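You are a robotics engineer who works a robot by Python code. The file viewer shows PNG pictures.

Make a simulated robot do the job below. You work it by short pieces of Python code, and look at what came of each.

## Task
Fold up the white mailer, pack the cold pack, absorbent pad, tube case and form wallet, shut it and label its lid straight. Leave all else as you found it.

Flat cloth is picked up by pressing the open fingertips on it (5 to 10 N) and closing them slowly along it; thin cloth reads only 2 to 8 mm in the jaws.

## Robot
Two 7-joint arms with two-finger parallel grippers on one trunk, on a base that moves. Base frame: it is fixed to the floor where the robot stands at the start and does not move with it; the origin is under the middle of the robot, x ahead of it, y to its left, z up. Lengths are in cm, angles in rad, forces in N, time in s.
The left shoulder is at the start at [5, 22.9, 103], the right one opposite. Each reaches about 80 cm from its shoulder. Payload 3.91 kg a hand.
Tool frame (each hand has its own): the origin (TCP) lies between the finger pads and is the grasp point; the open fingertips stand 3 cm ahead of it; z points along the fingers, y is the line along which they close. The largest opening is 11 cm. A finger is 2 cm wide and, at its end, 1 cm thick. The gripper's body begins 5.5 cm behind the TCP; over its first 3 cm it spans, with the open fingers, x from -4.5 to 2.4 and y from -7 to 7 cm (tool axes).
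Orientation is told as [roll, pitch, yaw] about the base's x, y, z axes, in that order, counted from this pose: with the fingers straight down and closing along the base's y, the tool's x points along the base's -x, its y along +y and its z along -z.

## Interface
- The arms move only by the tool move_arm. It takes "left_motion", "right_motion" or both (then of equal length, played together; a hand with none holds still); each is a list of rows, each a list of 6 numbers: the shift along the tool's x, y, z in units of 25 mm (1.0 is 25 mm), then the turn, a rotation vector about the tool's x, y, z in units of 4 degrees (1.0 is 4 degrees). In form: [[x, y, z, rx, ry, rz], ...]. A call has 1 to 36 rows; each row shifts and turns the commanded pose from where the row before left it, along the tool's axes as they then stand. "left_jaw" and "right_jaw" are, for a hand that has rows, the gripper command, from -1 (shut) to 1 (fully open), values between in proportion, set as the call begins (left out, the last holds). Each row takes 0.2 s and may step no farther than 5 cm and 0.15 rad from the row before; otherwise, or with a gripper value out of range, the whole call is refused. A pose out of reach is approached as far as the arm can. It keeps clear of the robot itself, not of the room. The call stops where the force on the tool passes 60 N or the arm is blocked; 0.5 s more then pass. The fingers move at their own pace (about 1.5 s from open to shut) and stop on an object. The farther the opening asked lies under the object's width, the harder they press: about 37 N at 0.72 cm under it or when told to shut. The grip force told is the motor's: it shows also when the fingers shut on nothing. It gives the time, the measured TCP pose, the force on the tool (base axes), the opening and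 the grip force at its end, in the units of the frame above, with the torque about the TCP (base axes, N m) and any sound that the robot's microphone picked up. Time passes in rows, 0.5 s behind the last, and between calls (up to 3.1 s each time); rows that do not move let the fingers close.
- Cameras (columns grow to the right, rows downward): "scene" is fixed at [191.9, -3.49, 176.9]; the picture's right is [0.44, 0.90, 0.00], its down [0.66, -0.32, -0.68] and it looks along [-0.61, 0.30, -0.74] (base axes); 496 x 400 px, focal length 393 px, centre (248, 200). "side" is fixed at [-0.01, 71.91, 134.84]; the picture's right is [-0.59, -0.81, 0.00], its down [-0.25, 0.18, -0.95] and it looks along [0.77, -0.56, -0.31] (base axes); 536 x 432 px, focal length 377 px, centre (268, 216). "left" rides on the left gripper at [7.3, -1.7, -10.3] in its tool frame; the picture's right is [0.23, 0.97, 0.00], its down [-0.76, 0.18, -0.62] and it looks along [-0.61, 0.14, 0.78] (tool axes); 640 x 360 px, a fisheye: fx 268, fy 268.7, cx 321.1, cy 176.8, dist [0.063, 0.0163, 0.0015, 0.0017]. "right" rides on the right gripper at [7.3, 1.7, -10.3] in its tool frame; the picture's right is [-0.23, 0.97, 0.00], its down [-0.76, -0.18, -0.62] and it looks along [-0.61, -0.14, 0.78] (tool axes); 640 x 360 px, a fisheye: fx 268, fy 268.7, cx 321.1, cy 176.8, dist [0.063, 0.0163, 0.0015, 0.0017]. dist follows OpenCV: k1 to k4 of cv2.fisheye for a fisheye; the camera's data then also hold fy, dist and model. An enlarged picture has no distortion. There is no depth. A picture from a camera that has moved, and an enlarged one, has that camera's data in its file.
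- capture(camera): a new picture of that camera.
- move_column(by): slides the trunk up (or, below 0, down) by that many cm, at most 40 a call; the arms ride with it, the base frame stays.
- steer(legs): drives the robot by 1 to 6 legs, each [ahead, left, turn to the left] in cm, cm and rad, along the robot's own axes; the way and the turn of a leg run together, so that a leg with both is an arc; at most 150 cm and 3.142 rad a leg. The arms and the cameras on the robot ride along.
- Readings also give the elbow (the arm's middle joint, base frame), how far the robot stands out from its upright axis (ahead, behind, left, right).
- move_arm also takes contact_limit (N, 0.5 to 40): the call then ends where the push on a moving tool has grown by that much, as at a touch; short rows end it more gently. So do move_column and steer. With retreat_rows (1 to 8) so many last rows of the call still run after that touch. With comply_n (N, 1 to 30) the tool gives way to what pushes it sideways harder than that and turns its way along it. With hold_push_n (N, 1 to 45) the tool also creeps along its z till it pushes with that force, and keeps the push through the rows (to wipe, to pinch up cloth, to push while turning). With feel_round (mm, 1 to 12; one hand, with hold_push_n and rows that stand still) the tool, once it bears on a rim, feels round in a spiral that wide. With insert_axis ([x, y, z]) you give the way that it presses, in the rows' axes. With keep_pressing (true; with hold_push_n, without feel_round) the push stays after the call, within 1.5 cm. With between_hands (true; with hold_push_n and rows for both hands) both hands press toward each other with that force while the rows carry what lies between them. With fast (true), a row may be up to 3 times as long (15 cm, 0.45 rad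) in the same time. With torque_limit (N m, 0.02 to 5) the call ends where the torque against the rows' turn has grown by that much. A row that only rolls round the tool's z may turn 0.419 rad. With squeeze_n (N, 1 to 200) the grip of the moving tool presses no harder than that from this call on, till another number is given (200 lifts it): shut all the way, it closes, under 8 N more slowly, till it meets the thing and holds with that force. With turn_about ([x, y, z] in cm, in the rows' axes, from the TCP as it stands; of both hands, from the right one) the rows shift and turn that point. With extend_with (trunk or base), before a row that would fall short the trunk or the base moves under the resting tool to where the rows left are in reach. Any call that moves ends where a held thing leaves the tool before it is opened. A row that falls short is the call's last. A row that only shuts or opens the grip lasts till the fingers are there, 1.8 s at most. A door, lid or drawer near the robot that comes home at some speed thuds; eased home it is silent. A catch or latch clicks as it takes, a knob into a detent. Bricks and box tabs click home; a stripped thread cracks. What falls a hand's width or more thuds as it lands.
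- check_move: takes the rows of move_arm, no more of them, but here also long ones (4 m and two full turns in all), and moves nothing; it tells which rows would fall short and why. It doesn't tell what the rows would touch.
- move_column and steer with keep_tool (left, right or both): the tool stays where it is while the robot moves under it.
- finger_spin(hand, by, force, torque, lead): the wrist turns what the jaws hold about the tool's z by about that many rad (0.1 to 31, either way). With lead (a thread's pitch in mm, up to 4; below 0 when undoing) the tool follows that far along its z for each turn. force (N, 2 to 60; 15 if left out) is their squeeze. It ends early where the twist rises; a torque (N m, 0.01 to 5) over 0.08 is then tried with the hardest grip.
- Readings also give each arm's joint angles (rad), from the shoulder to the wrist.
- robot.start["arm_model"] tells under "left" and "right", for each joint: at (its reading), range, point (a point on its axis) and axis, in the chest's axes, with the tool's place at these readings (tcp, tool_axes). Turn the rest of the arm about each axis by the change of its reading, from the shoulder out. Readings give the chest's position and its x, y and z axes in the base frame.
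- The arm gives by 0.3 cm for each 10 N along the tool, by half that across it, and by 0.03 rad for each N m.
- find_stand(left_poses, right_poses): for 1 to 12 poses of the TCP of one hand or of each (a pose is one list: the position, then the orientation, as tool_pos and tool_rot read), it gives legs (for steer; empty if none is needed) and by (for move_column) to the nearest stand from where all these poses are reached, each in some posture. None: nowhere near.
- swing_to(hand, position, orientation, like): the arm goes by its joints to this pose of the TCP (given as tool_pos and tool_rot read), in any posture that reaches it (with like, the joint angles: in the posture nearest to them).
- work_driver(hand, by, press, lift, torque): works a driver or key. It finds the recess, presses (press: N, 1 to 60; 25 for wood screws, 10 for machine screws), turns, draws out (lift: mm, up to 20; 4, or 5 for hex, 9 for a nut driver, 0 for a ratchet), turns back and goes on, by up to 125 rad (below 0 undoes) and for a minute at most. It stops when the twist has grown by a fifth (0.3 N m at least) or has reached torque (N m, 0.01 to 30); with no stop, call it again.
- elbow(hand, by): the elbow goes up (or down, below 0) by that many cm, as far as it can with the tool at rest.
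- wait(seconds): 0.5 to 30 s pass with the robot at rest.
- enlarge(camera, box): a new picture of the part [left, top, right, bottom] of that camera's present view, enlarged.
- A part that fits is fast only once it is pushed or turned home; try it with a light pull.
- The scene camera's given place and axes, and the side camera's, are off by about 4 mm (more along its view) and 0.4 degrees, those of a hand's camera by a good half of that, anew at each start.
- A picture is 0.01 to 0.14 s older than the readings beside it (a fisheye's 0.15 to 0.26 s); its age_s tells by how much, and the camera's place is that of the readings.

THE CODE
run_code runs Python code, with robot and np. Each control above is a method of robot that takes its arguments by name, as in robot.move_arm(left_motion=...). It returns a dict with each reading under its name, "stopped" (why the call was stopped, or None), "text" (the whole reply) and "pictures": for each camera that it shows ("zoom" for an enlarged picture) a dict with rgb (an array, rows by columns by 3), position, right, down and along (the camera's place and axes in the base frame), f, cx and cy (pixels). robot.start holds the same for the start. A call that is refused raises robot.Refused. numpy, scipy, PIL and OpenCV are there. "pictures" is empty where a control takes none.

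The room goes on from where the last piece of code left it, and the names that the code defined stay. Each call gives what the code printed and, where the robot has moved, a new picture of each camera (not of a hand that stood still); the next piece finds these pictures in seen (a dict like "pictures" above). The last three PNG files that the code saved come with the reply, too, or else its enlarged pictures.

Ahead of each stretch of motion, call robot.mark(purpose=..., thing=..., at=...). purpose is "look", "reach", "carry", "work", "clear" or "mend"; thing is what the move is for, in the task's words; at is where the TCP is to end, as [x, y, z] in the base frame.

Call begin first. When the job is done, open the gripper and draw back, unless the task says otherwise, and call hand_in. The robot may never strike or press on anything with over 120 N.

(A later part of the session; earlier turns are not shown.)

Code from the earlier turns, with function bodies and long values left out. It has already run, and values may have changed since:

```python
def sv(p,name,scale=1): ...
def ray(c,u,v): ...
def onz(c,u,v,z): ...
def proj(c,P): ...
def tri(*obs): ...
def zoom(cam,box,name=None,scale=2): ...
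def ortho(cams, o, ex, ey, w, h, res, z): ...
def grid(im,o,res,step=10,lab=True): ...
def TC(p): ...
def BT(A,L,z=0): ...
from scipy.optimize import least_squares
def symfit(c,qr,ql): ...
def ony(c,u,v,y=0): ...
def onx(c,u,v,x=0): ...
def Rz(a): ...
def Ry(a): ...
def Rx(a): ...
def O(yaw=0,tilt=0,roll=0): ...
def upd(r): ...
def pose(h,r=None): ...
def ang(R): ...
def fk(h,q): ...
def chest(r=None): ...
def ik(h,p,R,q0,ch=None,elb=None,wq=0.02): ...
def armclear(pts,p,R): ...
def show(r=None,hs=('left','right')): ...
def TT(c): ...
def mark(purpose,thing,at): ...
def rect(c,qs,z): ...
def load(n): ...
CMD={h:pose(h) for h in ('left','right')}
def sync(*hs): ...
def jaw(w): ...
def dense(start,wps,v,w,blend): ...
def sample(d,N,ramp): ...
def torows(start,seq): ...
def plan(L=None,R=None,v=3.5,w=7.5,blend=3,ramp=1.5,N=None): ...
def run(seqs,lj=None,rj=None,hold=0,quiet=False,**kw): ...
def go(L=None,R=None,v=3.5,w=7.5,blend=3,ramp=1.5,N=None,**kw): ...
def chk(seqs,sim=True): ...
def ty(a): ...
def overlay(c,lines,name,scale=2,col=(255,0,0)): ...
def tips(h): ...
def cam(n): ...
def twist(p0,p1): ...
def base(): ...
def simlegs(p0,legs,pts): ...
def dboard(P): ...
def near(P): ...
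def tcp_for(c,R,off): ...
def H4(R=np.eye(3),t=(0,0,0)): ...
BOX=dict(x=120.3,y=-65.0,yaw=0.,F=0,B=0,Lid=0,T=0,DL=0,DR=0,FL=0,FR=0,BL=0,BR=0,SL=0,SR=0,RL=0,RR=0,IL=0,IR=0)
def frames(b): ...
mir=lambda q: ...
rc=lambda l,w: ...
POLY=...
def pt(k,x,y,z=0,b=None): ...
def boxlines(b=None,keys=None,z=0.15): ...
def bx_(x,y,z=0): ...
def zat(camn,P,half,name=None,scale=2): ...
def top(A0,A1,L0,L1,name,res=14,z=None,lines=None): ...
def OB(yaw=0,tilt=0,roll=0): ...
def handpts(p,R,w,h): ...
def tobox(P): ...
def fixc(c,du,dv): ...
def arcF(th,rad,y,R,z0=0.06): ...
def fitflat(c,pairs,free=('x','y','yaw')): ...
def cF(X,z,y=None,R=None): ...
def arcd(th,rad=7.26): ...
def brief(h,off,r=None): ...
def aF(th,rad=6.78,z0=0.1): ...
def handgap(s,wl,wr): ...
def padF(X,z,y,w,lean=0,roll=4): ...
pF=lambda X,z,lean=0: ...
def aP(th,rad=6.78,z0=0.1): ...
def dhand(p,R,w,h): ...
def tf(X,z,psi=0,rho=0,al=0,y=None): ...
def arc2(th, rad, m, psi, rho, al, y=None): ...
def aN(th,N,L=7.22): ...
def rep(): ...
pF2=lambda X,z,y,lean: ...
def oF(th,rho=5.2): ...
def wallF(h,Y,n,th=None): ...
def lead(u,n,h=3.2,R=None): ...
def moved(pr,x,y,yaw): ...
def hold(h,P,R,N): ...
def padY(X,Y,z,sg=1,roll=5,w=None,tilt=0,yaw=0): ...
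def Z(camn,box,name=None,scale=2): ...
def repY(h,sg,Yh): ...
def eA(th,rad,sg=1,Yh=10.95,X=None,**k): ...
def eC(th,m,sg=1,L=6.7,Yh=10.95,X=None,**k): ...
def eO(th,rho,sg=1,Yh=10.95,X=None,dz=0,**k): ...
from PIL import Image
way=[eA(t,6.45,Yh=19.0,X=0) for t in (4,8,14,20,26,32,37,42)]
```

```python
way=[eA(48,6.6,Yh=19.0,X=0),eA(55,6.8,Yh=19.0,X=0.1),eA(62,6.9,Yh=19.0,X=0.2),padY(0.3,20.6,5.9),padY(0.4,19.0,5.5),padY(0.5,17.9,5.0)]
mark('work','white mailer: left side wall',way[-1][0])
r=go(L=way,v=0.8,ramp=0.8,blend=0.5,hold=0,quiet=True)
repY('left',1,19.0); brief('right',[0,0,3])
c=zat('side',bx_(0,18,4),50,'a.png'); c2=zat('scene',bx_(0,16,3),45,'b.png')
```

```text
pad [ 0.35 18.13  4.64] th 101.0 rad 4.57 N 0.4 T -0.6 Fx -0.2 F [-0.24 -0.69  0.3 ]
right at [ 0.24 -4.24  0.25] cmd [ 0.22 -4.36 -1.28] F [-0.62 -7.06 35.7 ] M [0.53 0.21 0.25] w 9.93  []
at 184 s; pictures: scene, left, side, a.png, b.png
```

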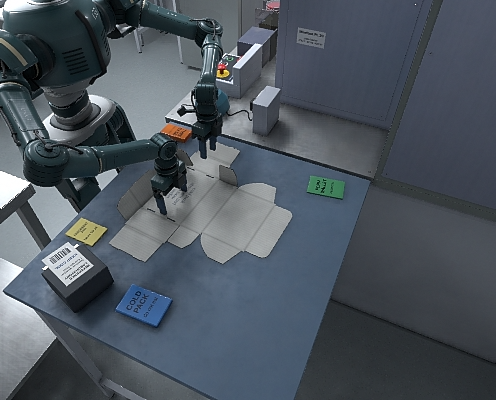

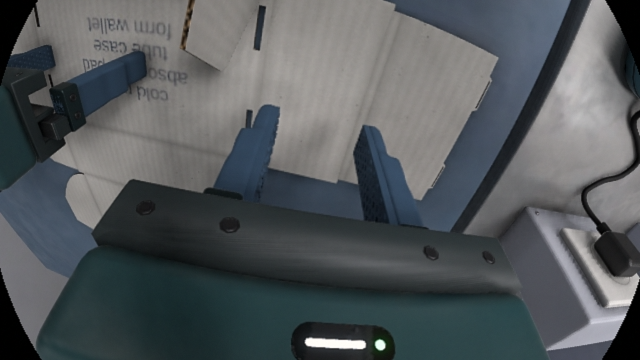

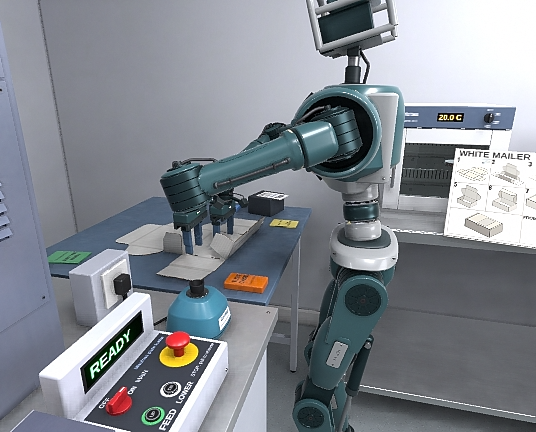

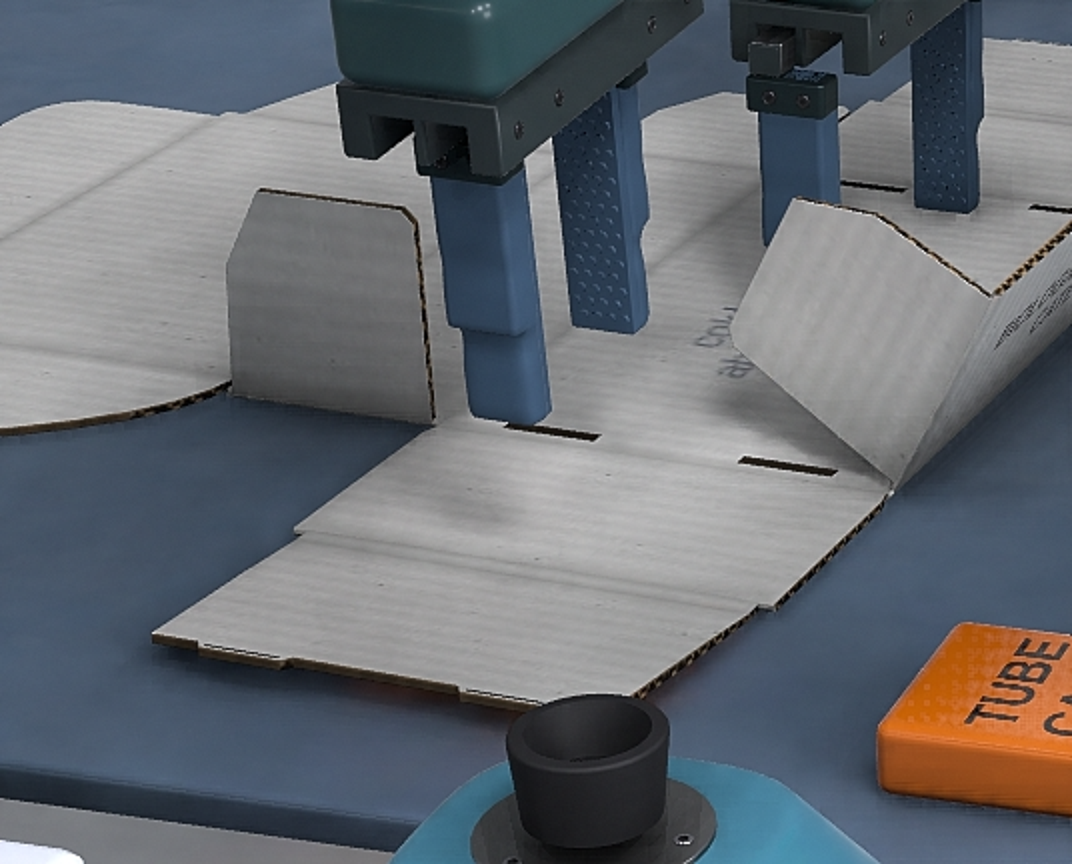

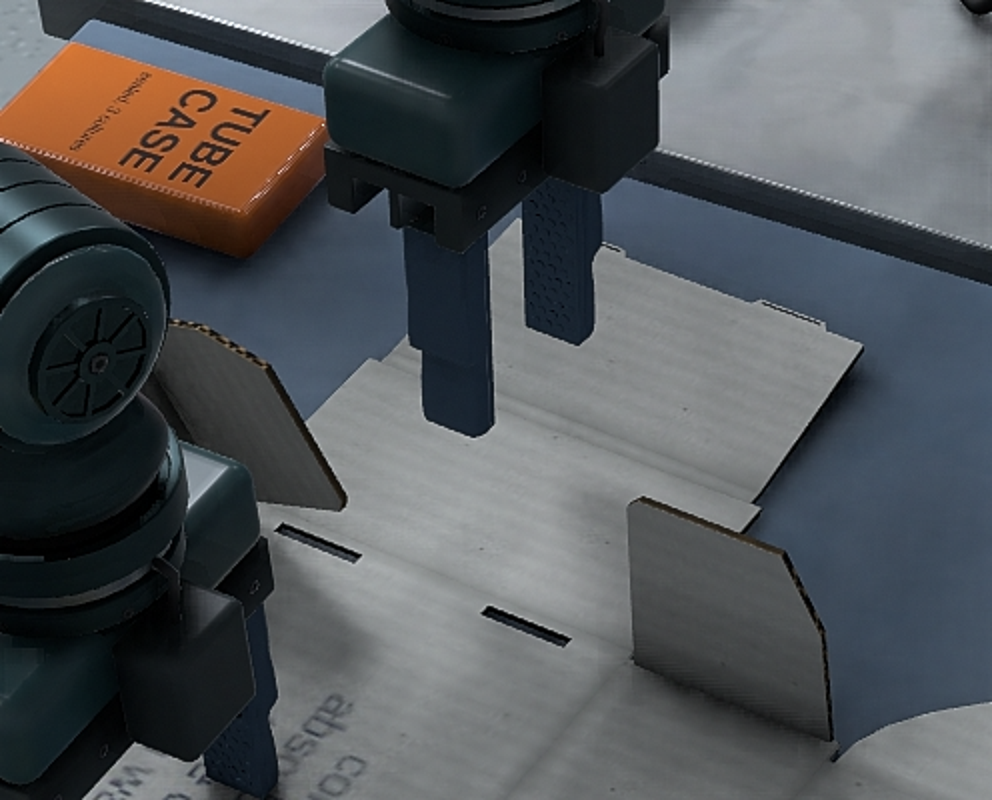

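```python
print(POLY['IL'],POLY['SL'],POLY['BL'],POLY['B'],POLY['Lid'],POLY['DL'],POLY['T'],sep='\n')
BOX['RL']=BOX['IL']=6.5
overlay(c2,boxlines(keys=['floor','SL','RL','IL','BL','FL']),'b.png')
overlay(c,boxlines(keys=['floor','SL','RL','IL','BL','FL'])+tips('left'),'a.png')
```

```text
[(0, -6.85), (7.0, -6.55), (7.0, -5.2), (7.3, -5.1), (7.3, -2.5), (7.0, -2.4), (7.0, 2.4), (7.3, 2.5), (7.3, 5.1), (7.0, 5.2), (7.0, 6.55), (0, 6.85)]
[(0, -7.3), (7.3, -7.3), (7.3, 7.3), (0, 7.3)]
[(0, -0.2), (6.3, -0.2), (6.7, -0.6), (6.7, -5.4), (4.2, -6.8), (0, -7.0)]
[(0, -10.95), (7.3, -10.95), (7.3, 10.95), (0, 10.95)]
[(0, -10.2), (13.9, -10.2), (13.9, 10.2), (0, 10.2)]
[(0, -0.25), (1.7, -0.8), (3.7, -2.2), (5, -3.8), (6.4, -6.1), (6.4, -11.0), (0, -13.1)]
[(0, -9.7), (4.6, -9.7), (6, -9.1), (6.6, -7.7), (6.6, 7.7), (6, 9.1), (4.6, 9.7), (0, 9.7)]
at 184 s; pictures: b.png
```

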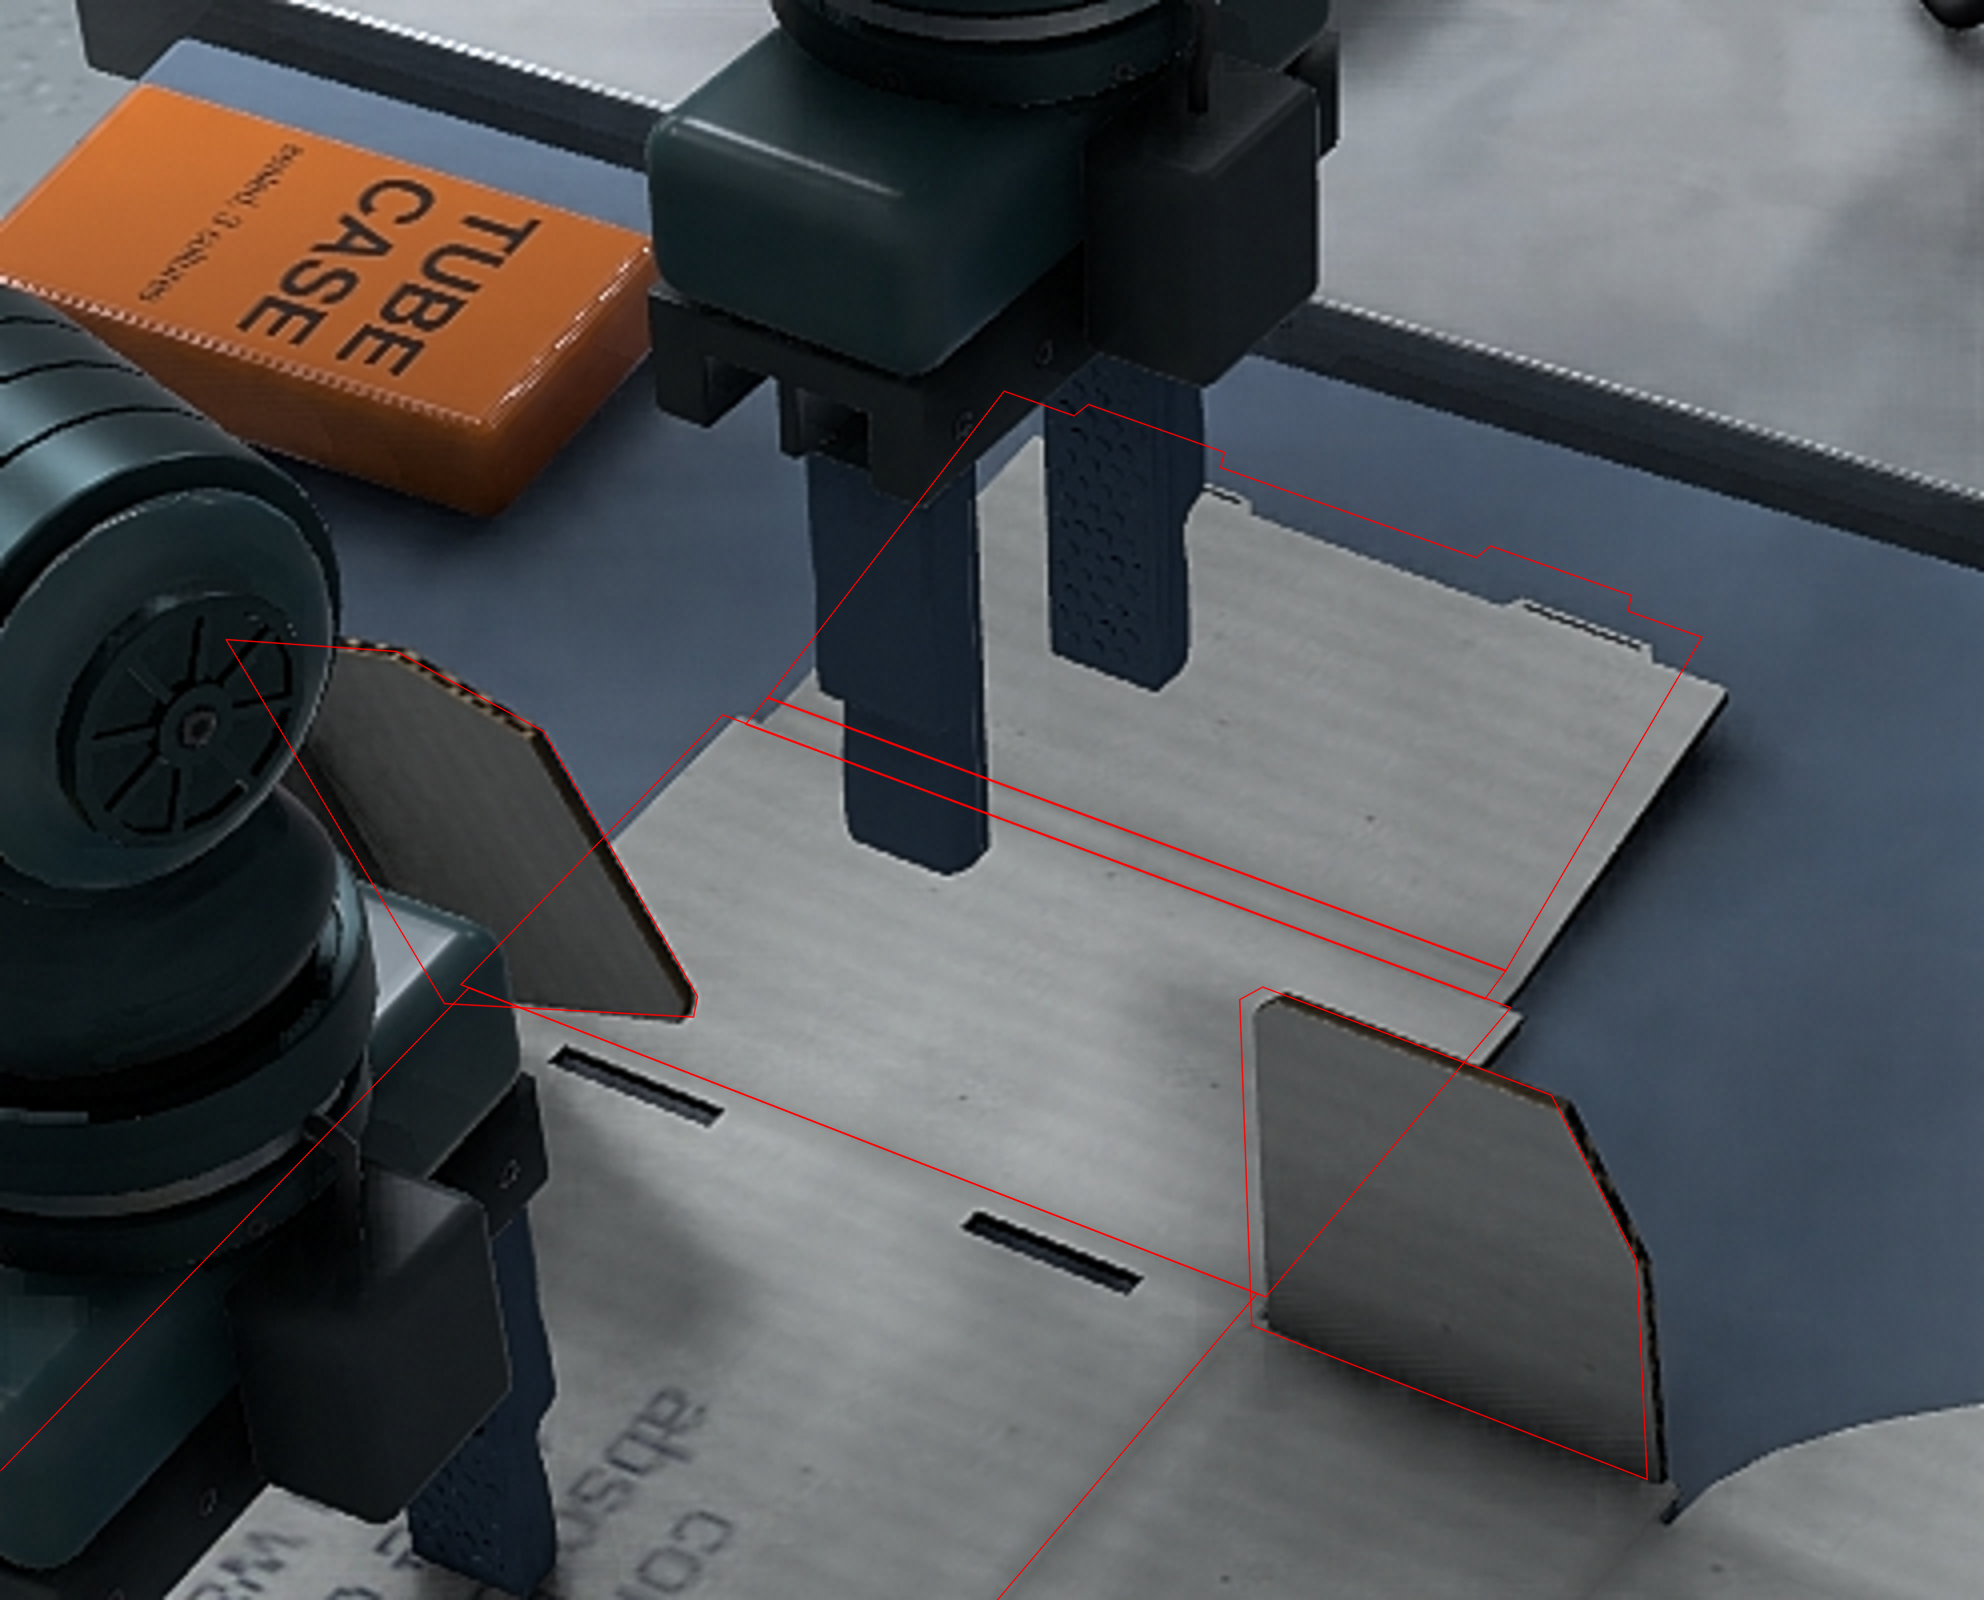

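```python
c3=zat('scene',bx_(3,-18,0),45,None)
overlay(c3,boxlines(keys=['floor','SR','RR','IR','BR','FR','B','DR','F']),'b.png',scale=1.5)
```

```text
at 184 s; pictures: b.png
```

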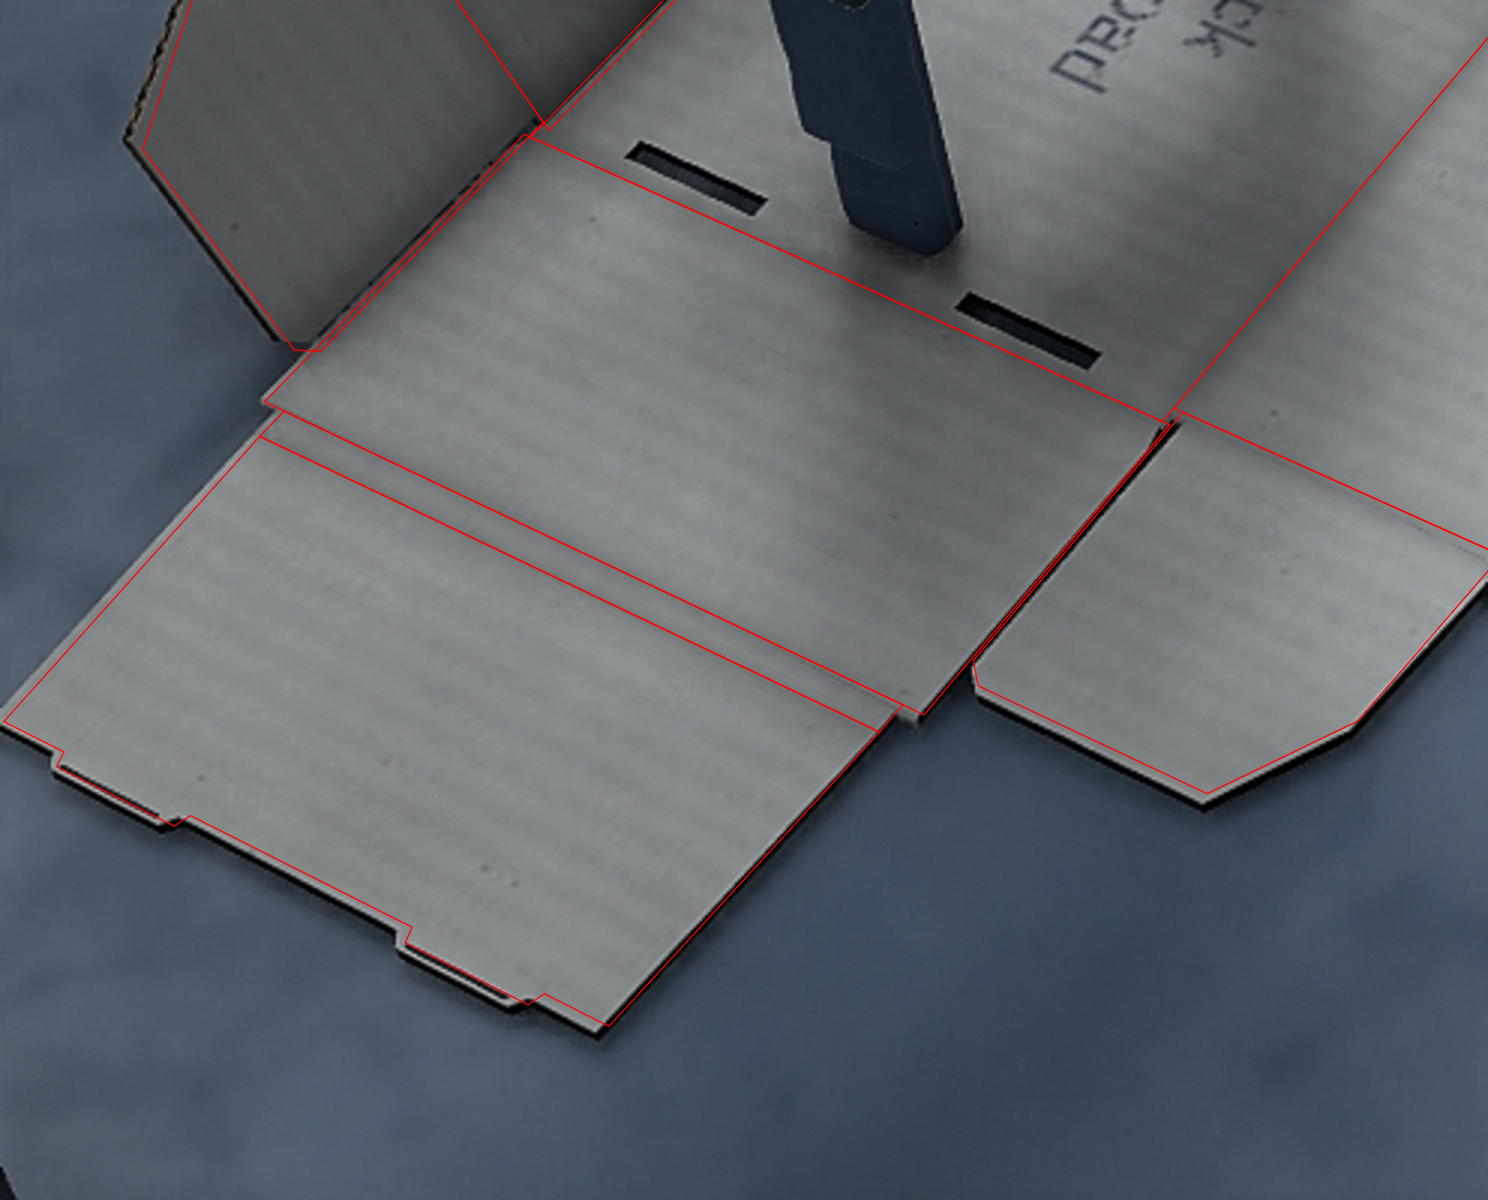

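```python
P2=lambda u,v,s:((u+.5)/s-.5,(v+.5)/s-.5)
pairs=[(c2,('SL',(7.3,-7.3,.15),P2(1522,1016,2))),(c2,('SL',(7.3,7.3,.15),P2(735,716,2))),
(c2,('IL',(7,-6.55,.15),P2(1727,692,2))),(c2,('IL',(7,6.55,.15),P2(1037,436,2))),
(c3,('SR',(7.3,7.3,.15),P2(916,720,1.5))),(c3,('SR',(7.3,-7.3,.15),P2(261,402,1.5))),
(c3,('IR',(7,6.55,.15),P2(597,1031,1.5))),(c3,('BR',(6.7,5.4,.15),P2(1204,801,1.5)))]
print(POLY['BR'])
def fitm(pairs,free,tie={}):
    def mk(v):
        b=dict(BOX);b.update(zip(free,v))
        for k,s in tie.items(): b[k]=b[s]
        return b
    def f(v):
        fr=frames(mk(v));return np.concatenate([proj(cc,(fr[k]@np.r_[q,1.])[:3])[0]-np.array(uv) for cc,(k,q,uv) in pairs])
    s=least_squares(f,[BOX[k] for k in free]);BOX.update({k:float(x) for k,x in mk(s.x).items()});print({k:round(BOX[k],2) for k in free},'res',s.fun.round(0))
fitm(pairs,('x','y','yaw','RL'),{'IL':'RL'})
print(tobox(pt('IL',7,0,0)))
```

```text
[(0, 0.2), (6.3, 0.2), (6.7, 0.6), (6.7, 5.4), (4.2, 6.8), (0, 7.0)]
{'x': 90.99, 'y': -54.06, 'yaw': -4.02, 'RL': 2.64} res [ 1.  1.  2.  2. -1. -1. -2.  2.  1. -0.  1. -1.  1. -1. -3. -0.]
[ 0.   26.23  0.83]
at 184 s; pictures: none, as the robot has not moved
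```

```python
k=dict(roll=7)
way=[padY(0.2,25.5,3.2,**k),padY(0.15,27.2,1.8,**k),padY(0.15,27.0,0.35,**k)+(1.2,),padY(0.15,26.3,0.3,**k)+(0.5,),padY(0.15,25.75,0.35,**k)+(0.5,)]
way+=[eC(t,m,L=L,Yh=19.0,X=0.15,**k)+(0.65,) for t,L,m in ((15,6.75,0.7),(25,6.75,0.8),(35,6.8,0.9),(45,6.9,1.1),(54,7.05,1.5))]
mark('mend','white mailer: left side wall',way[-1][0])
r=go(L=way,v=2.5,ramp=0.8,blend=0.4,hold=0,quiet=True)
repY('left',1,19.0); brief('right',[0,0,3])
c=zat('side',bx_(0,20,4),50,'a.png'); c2=zat('scene',bx_(0,18,3),45,'b.png')
```

```text
pad [-0.   23.75  4.23] th 40.7 rad 6.26 N 4.2 T 1.2 Fx 1.2 F [1.18 3.94 1.8 ]
right at [ 0.14 -4.17  0.25] cmd [ 0.11 -4.29 -1.28] F [ 0.38 -8.33 35.8 ] M [0.5  0.17 0.28] w 9.93  []
at 187 s; pictures: scene, left, side, a.png, b.png
```

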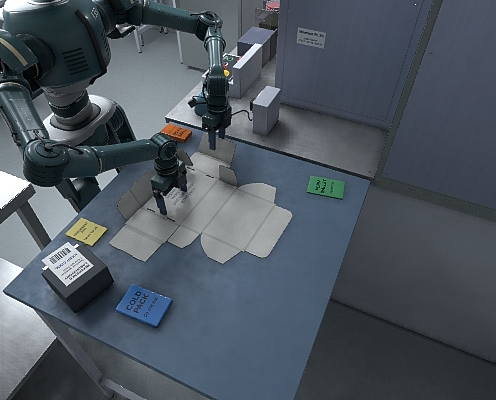

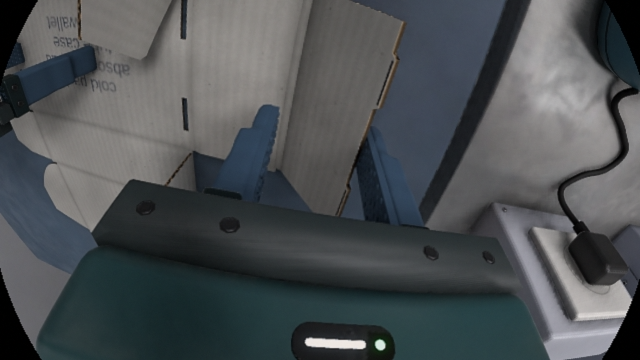

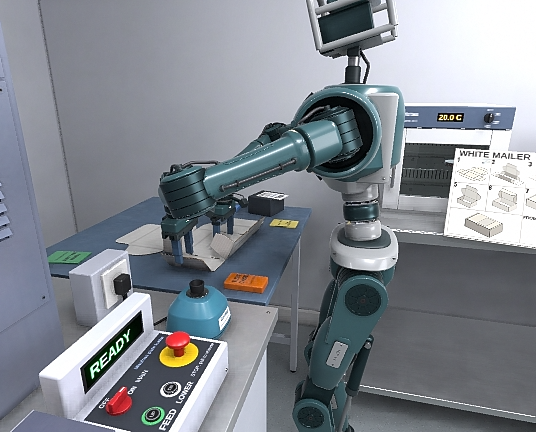

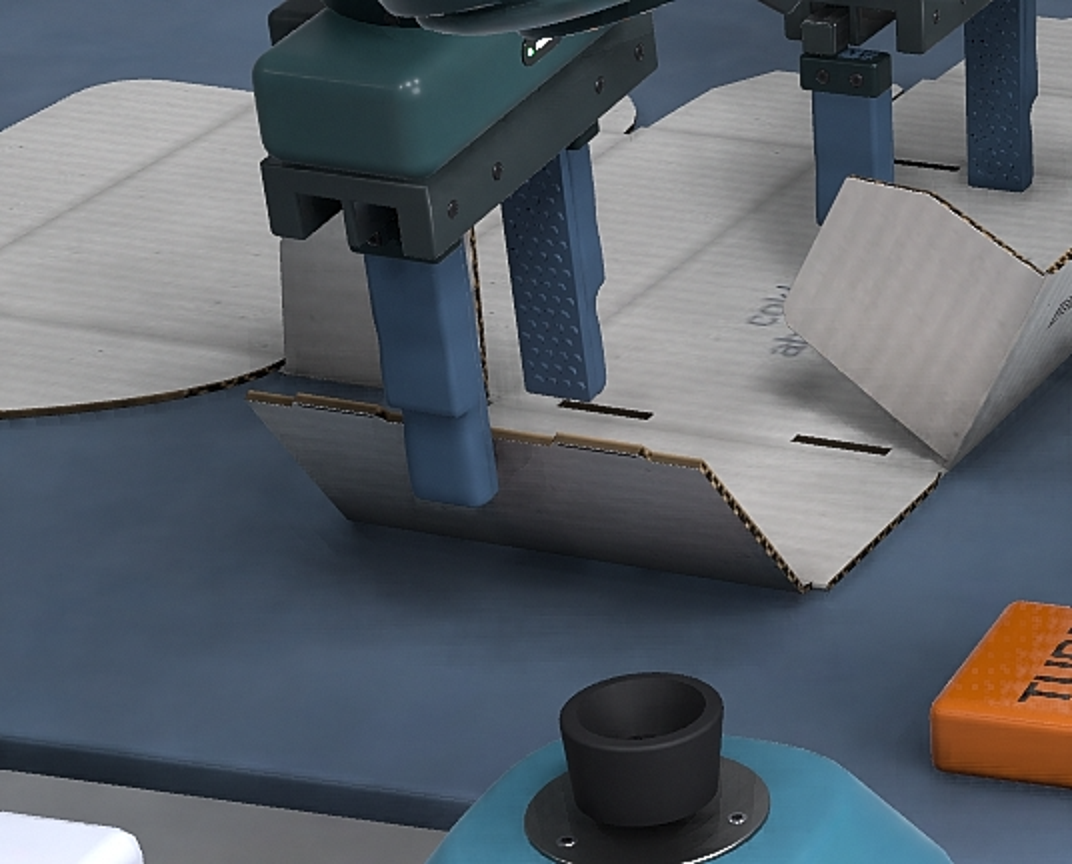

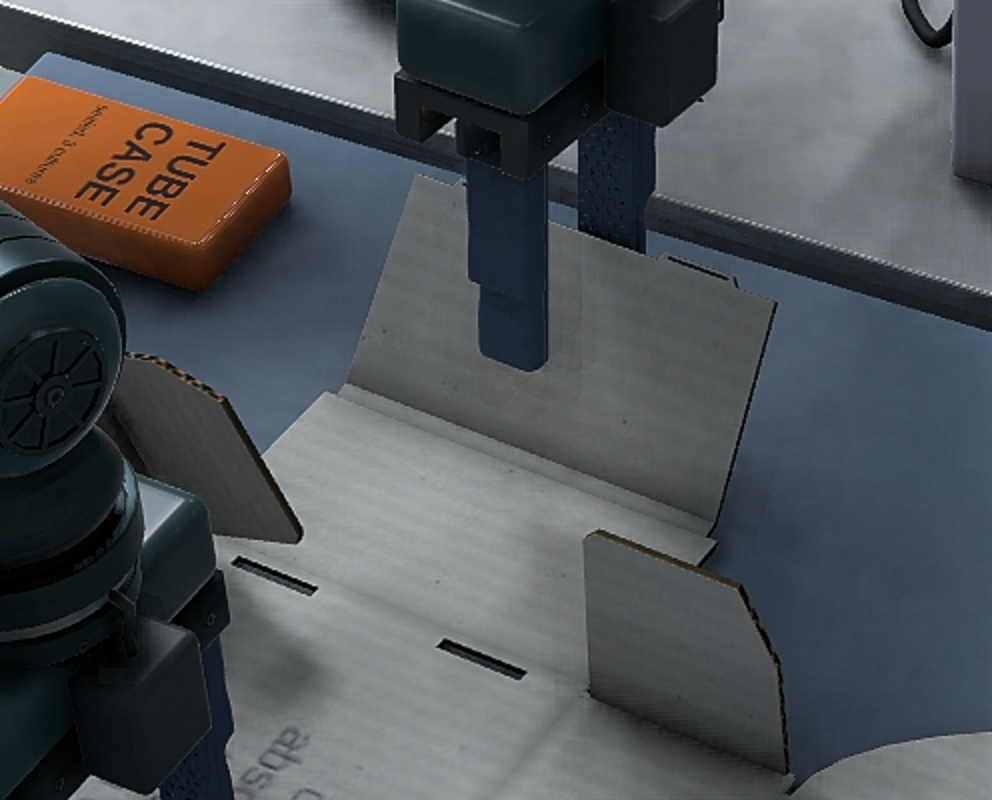

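```python
way=[padY(0.3,21.0,4.7,**k),padY(0.5,19.0,4.9,**k),padY(0.6,17.5,4.9,**k)]
mark('work','white mailer: left side wall',way[-1][0])
r=go(L=way,v=1.0,ramp=0.8,blend=0.5,hold=0,quiet=True)
repY('left',1,19.0); brief('right',[0,0,3])
c=zat('side',bx_(0,18,4),50,'a.png'); c2=zat('scene',bx_(0,16,3),45,'b.png')
```

```text
pad [ 0.19 17.83  4.62] th 104.7 rad 4.62 N 1.0 T 2.9 Fx -2.5 F [-2.52  2.5   1.7 ]
right at [ 0.14 -4.17  0.25] cmd [ 0.11 -4.29 -1.28] F [-0.19 -7.93 35.2 ] M [0.54 0.16 0.24] w 9.94  []
at 189 s; pictures: scene, left, side, a.png, b.png
```

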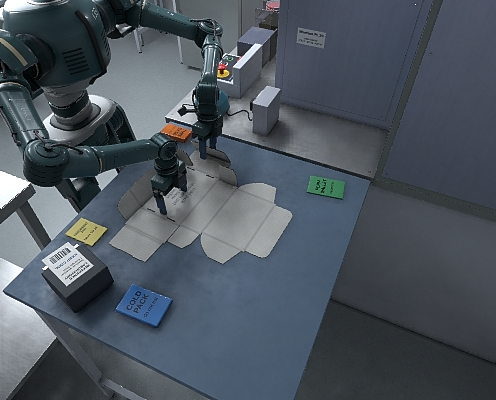

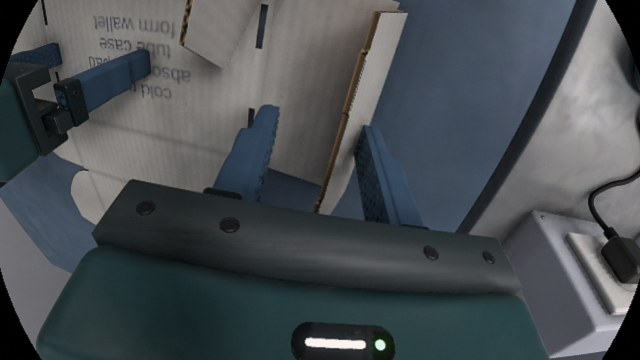

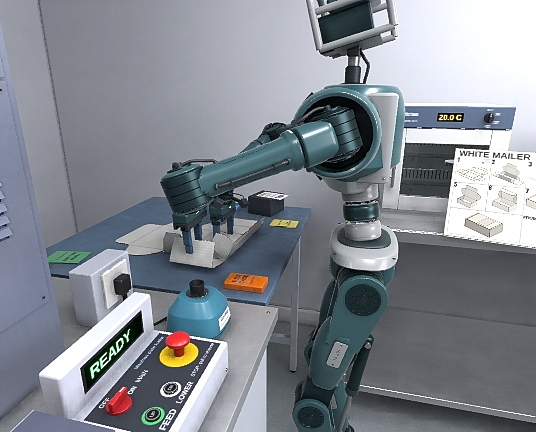

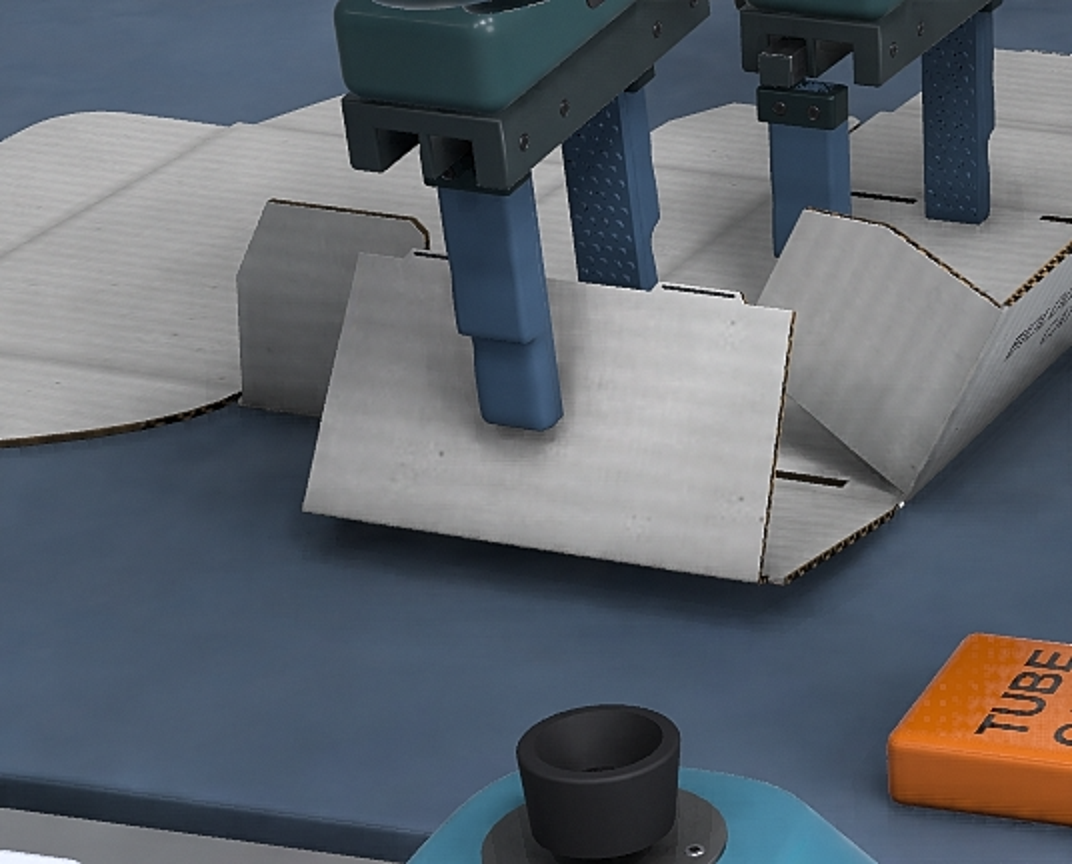

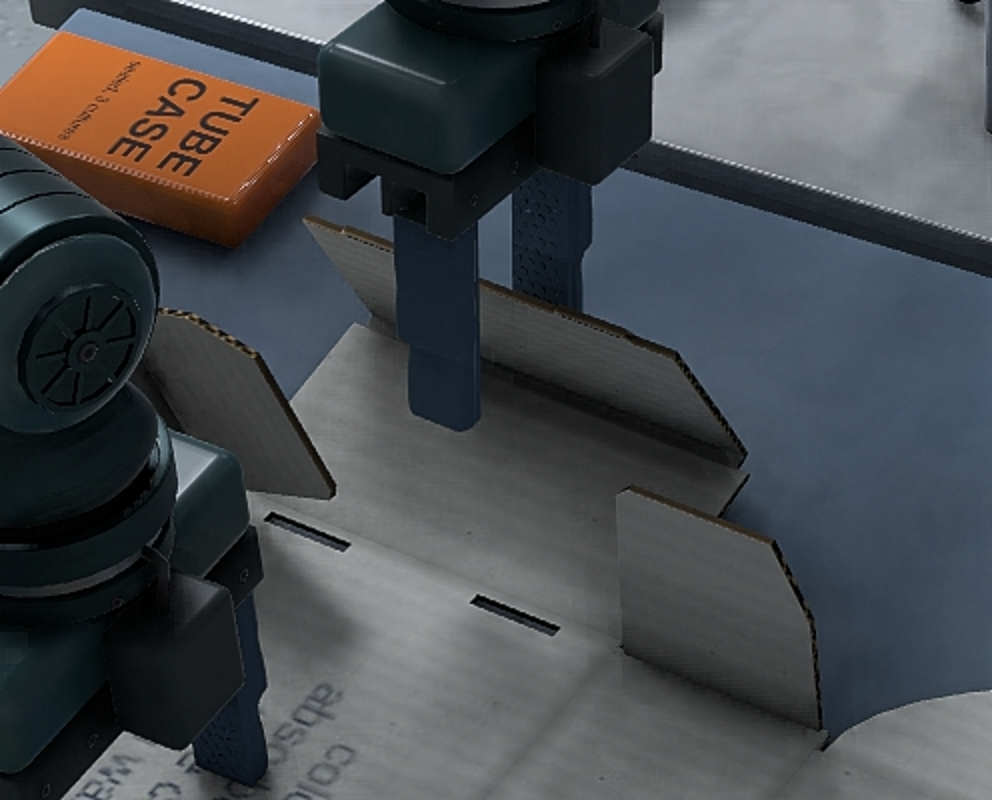

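```python
BOX.update(SL=6,RL=50,IL=50)
pairs=[(c2,('SL',(7.3,-7.3,.15),(748,474))),(c2,('SL',(7.3,7.3,.15),(357,323))),
(c2,('IL',(7,-6.55,0),(678,352))),(c2,('IL',(7,6.55,0),(304,217))),(c2,('IL',(0,-6.85,-.15),(747,456)))]
fitm(pairs,('SL','RL','IL'))
overlay(c2,boxlines(keys=['SL','RL','IL'],z=0)+tips('left'),'b.png',scale=1.5)
```

```text
{'SL': 8.56, 'RL': 4.36, 'IL': 102.9} res [-1.  0. -4.  2. -1.  2.  4.  0.  1. -4.]
at 189 s; pictures: b.png
```

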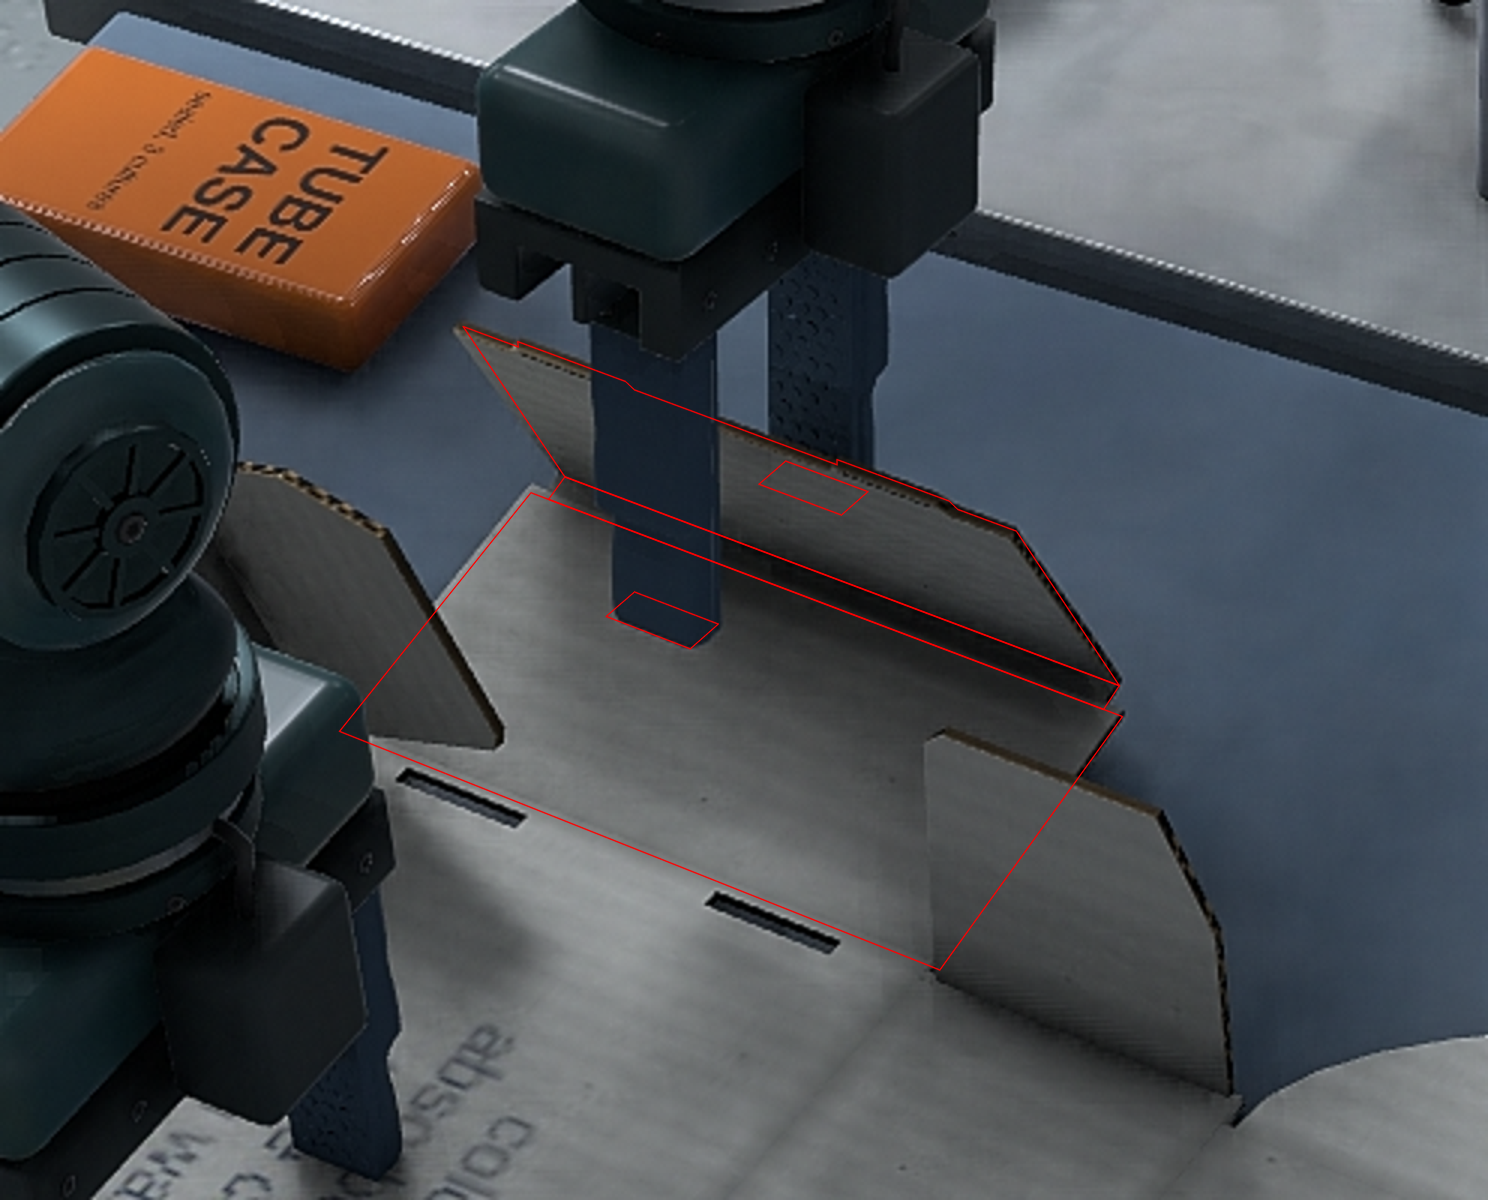

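```python
import linecache
keys=[k_ for k_ in linecache.cache if not k_.startswith('/')]
print(len(keys),keys[-5:])
W=7.5
k=dict(roll=7)
way=[padY(0.7,19.2,2.6,**k),padY(0.8,19.65,0.9,**k),padY(0.8,19.55,0.35,**k)+(0.6,),padY(0.8,18.85,0.45,**k)+(0.5,)]
way+=[eC(t,m,L=L,Yh=11.3,X=0.8,**k)+(0.7,) for t,L,m in ((15,7.55,0.7),(25,7.55,0.75),(35,7.6,0.8),(45,7.7,0.9),(55,7.85,1.1))]
way2=[eC(66,1.5,L=8,Yh=11.3,X=0.8,**k),padY(0.8,13,6.0,**k),padY(0.8,11.5,6.1,**k)]
s=plan(L=way+way2,v=1.2,ramp=0.8,blend=0.4)
sv_=CMD['right'];CMD['right']=pose('right');print(handgap(s,7.5,10).round(1));CMD['right']=sv_
chk(s)
```

```text
94 ['code89', 'code90', 'code91', 'code92', 'code93']
[8.2 8.3 8.6 8.8 8.5 8.  7.8 7.6 7.4 7.1 6.7 6.3 5.9 5.4 4.7 3.6 2.5 1.3 0.7]
19 rows: every row is in reach
  left q [ 1.24  0.26 -1.53  1.52 -1.83  1.4  -1.99] err 0.00 elb [ 80.78 -16.11 116.78] minclr [93.5 94.2 94.5 95.5]
at 189 s; pictures: scene, side
```

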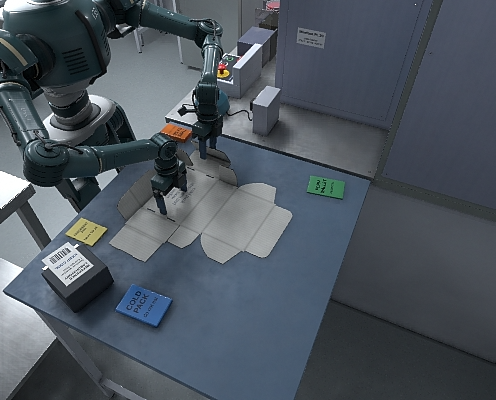

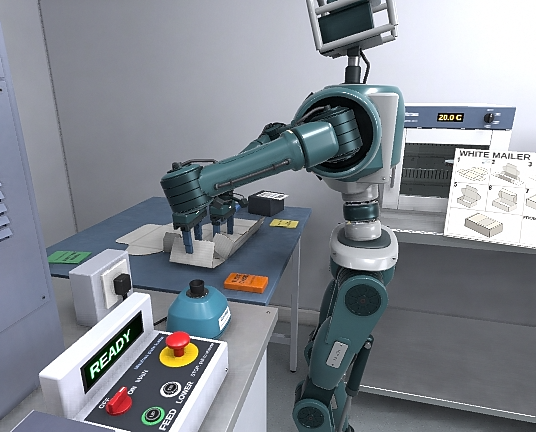

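```python
mark('work','white mailer: left side wall',way[-1][0])
r=go(L=way,v=1.2,ramp=0.8,blend=0.4,lj=7.5,quiet=True)
repY('left',1,11.3); brief('right',[0,0,3])
c=zat('side',bx_(0,15,6),50,'a.png'); c2=zat('scene',bx_(0,14,5),45,'b.png')
```

```text
pad [ 0.65 16.27  5.36] th 46.4 rad 7.20 N 2.2 T 0.4 Fx 0.3 F [0.32 1.85 1.3 ]
right at [ 0.13 -4.16  0.25] cmd [ 0.11 -4.29 -1.28] F [-0.66 -7.72 34.  ] M [0.49 0.17 0.24] w 9.94  []
at 192 s; pictures: scene, left, side, a.png, b.png
```

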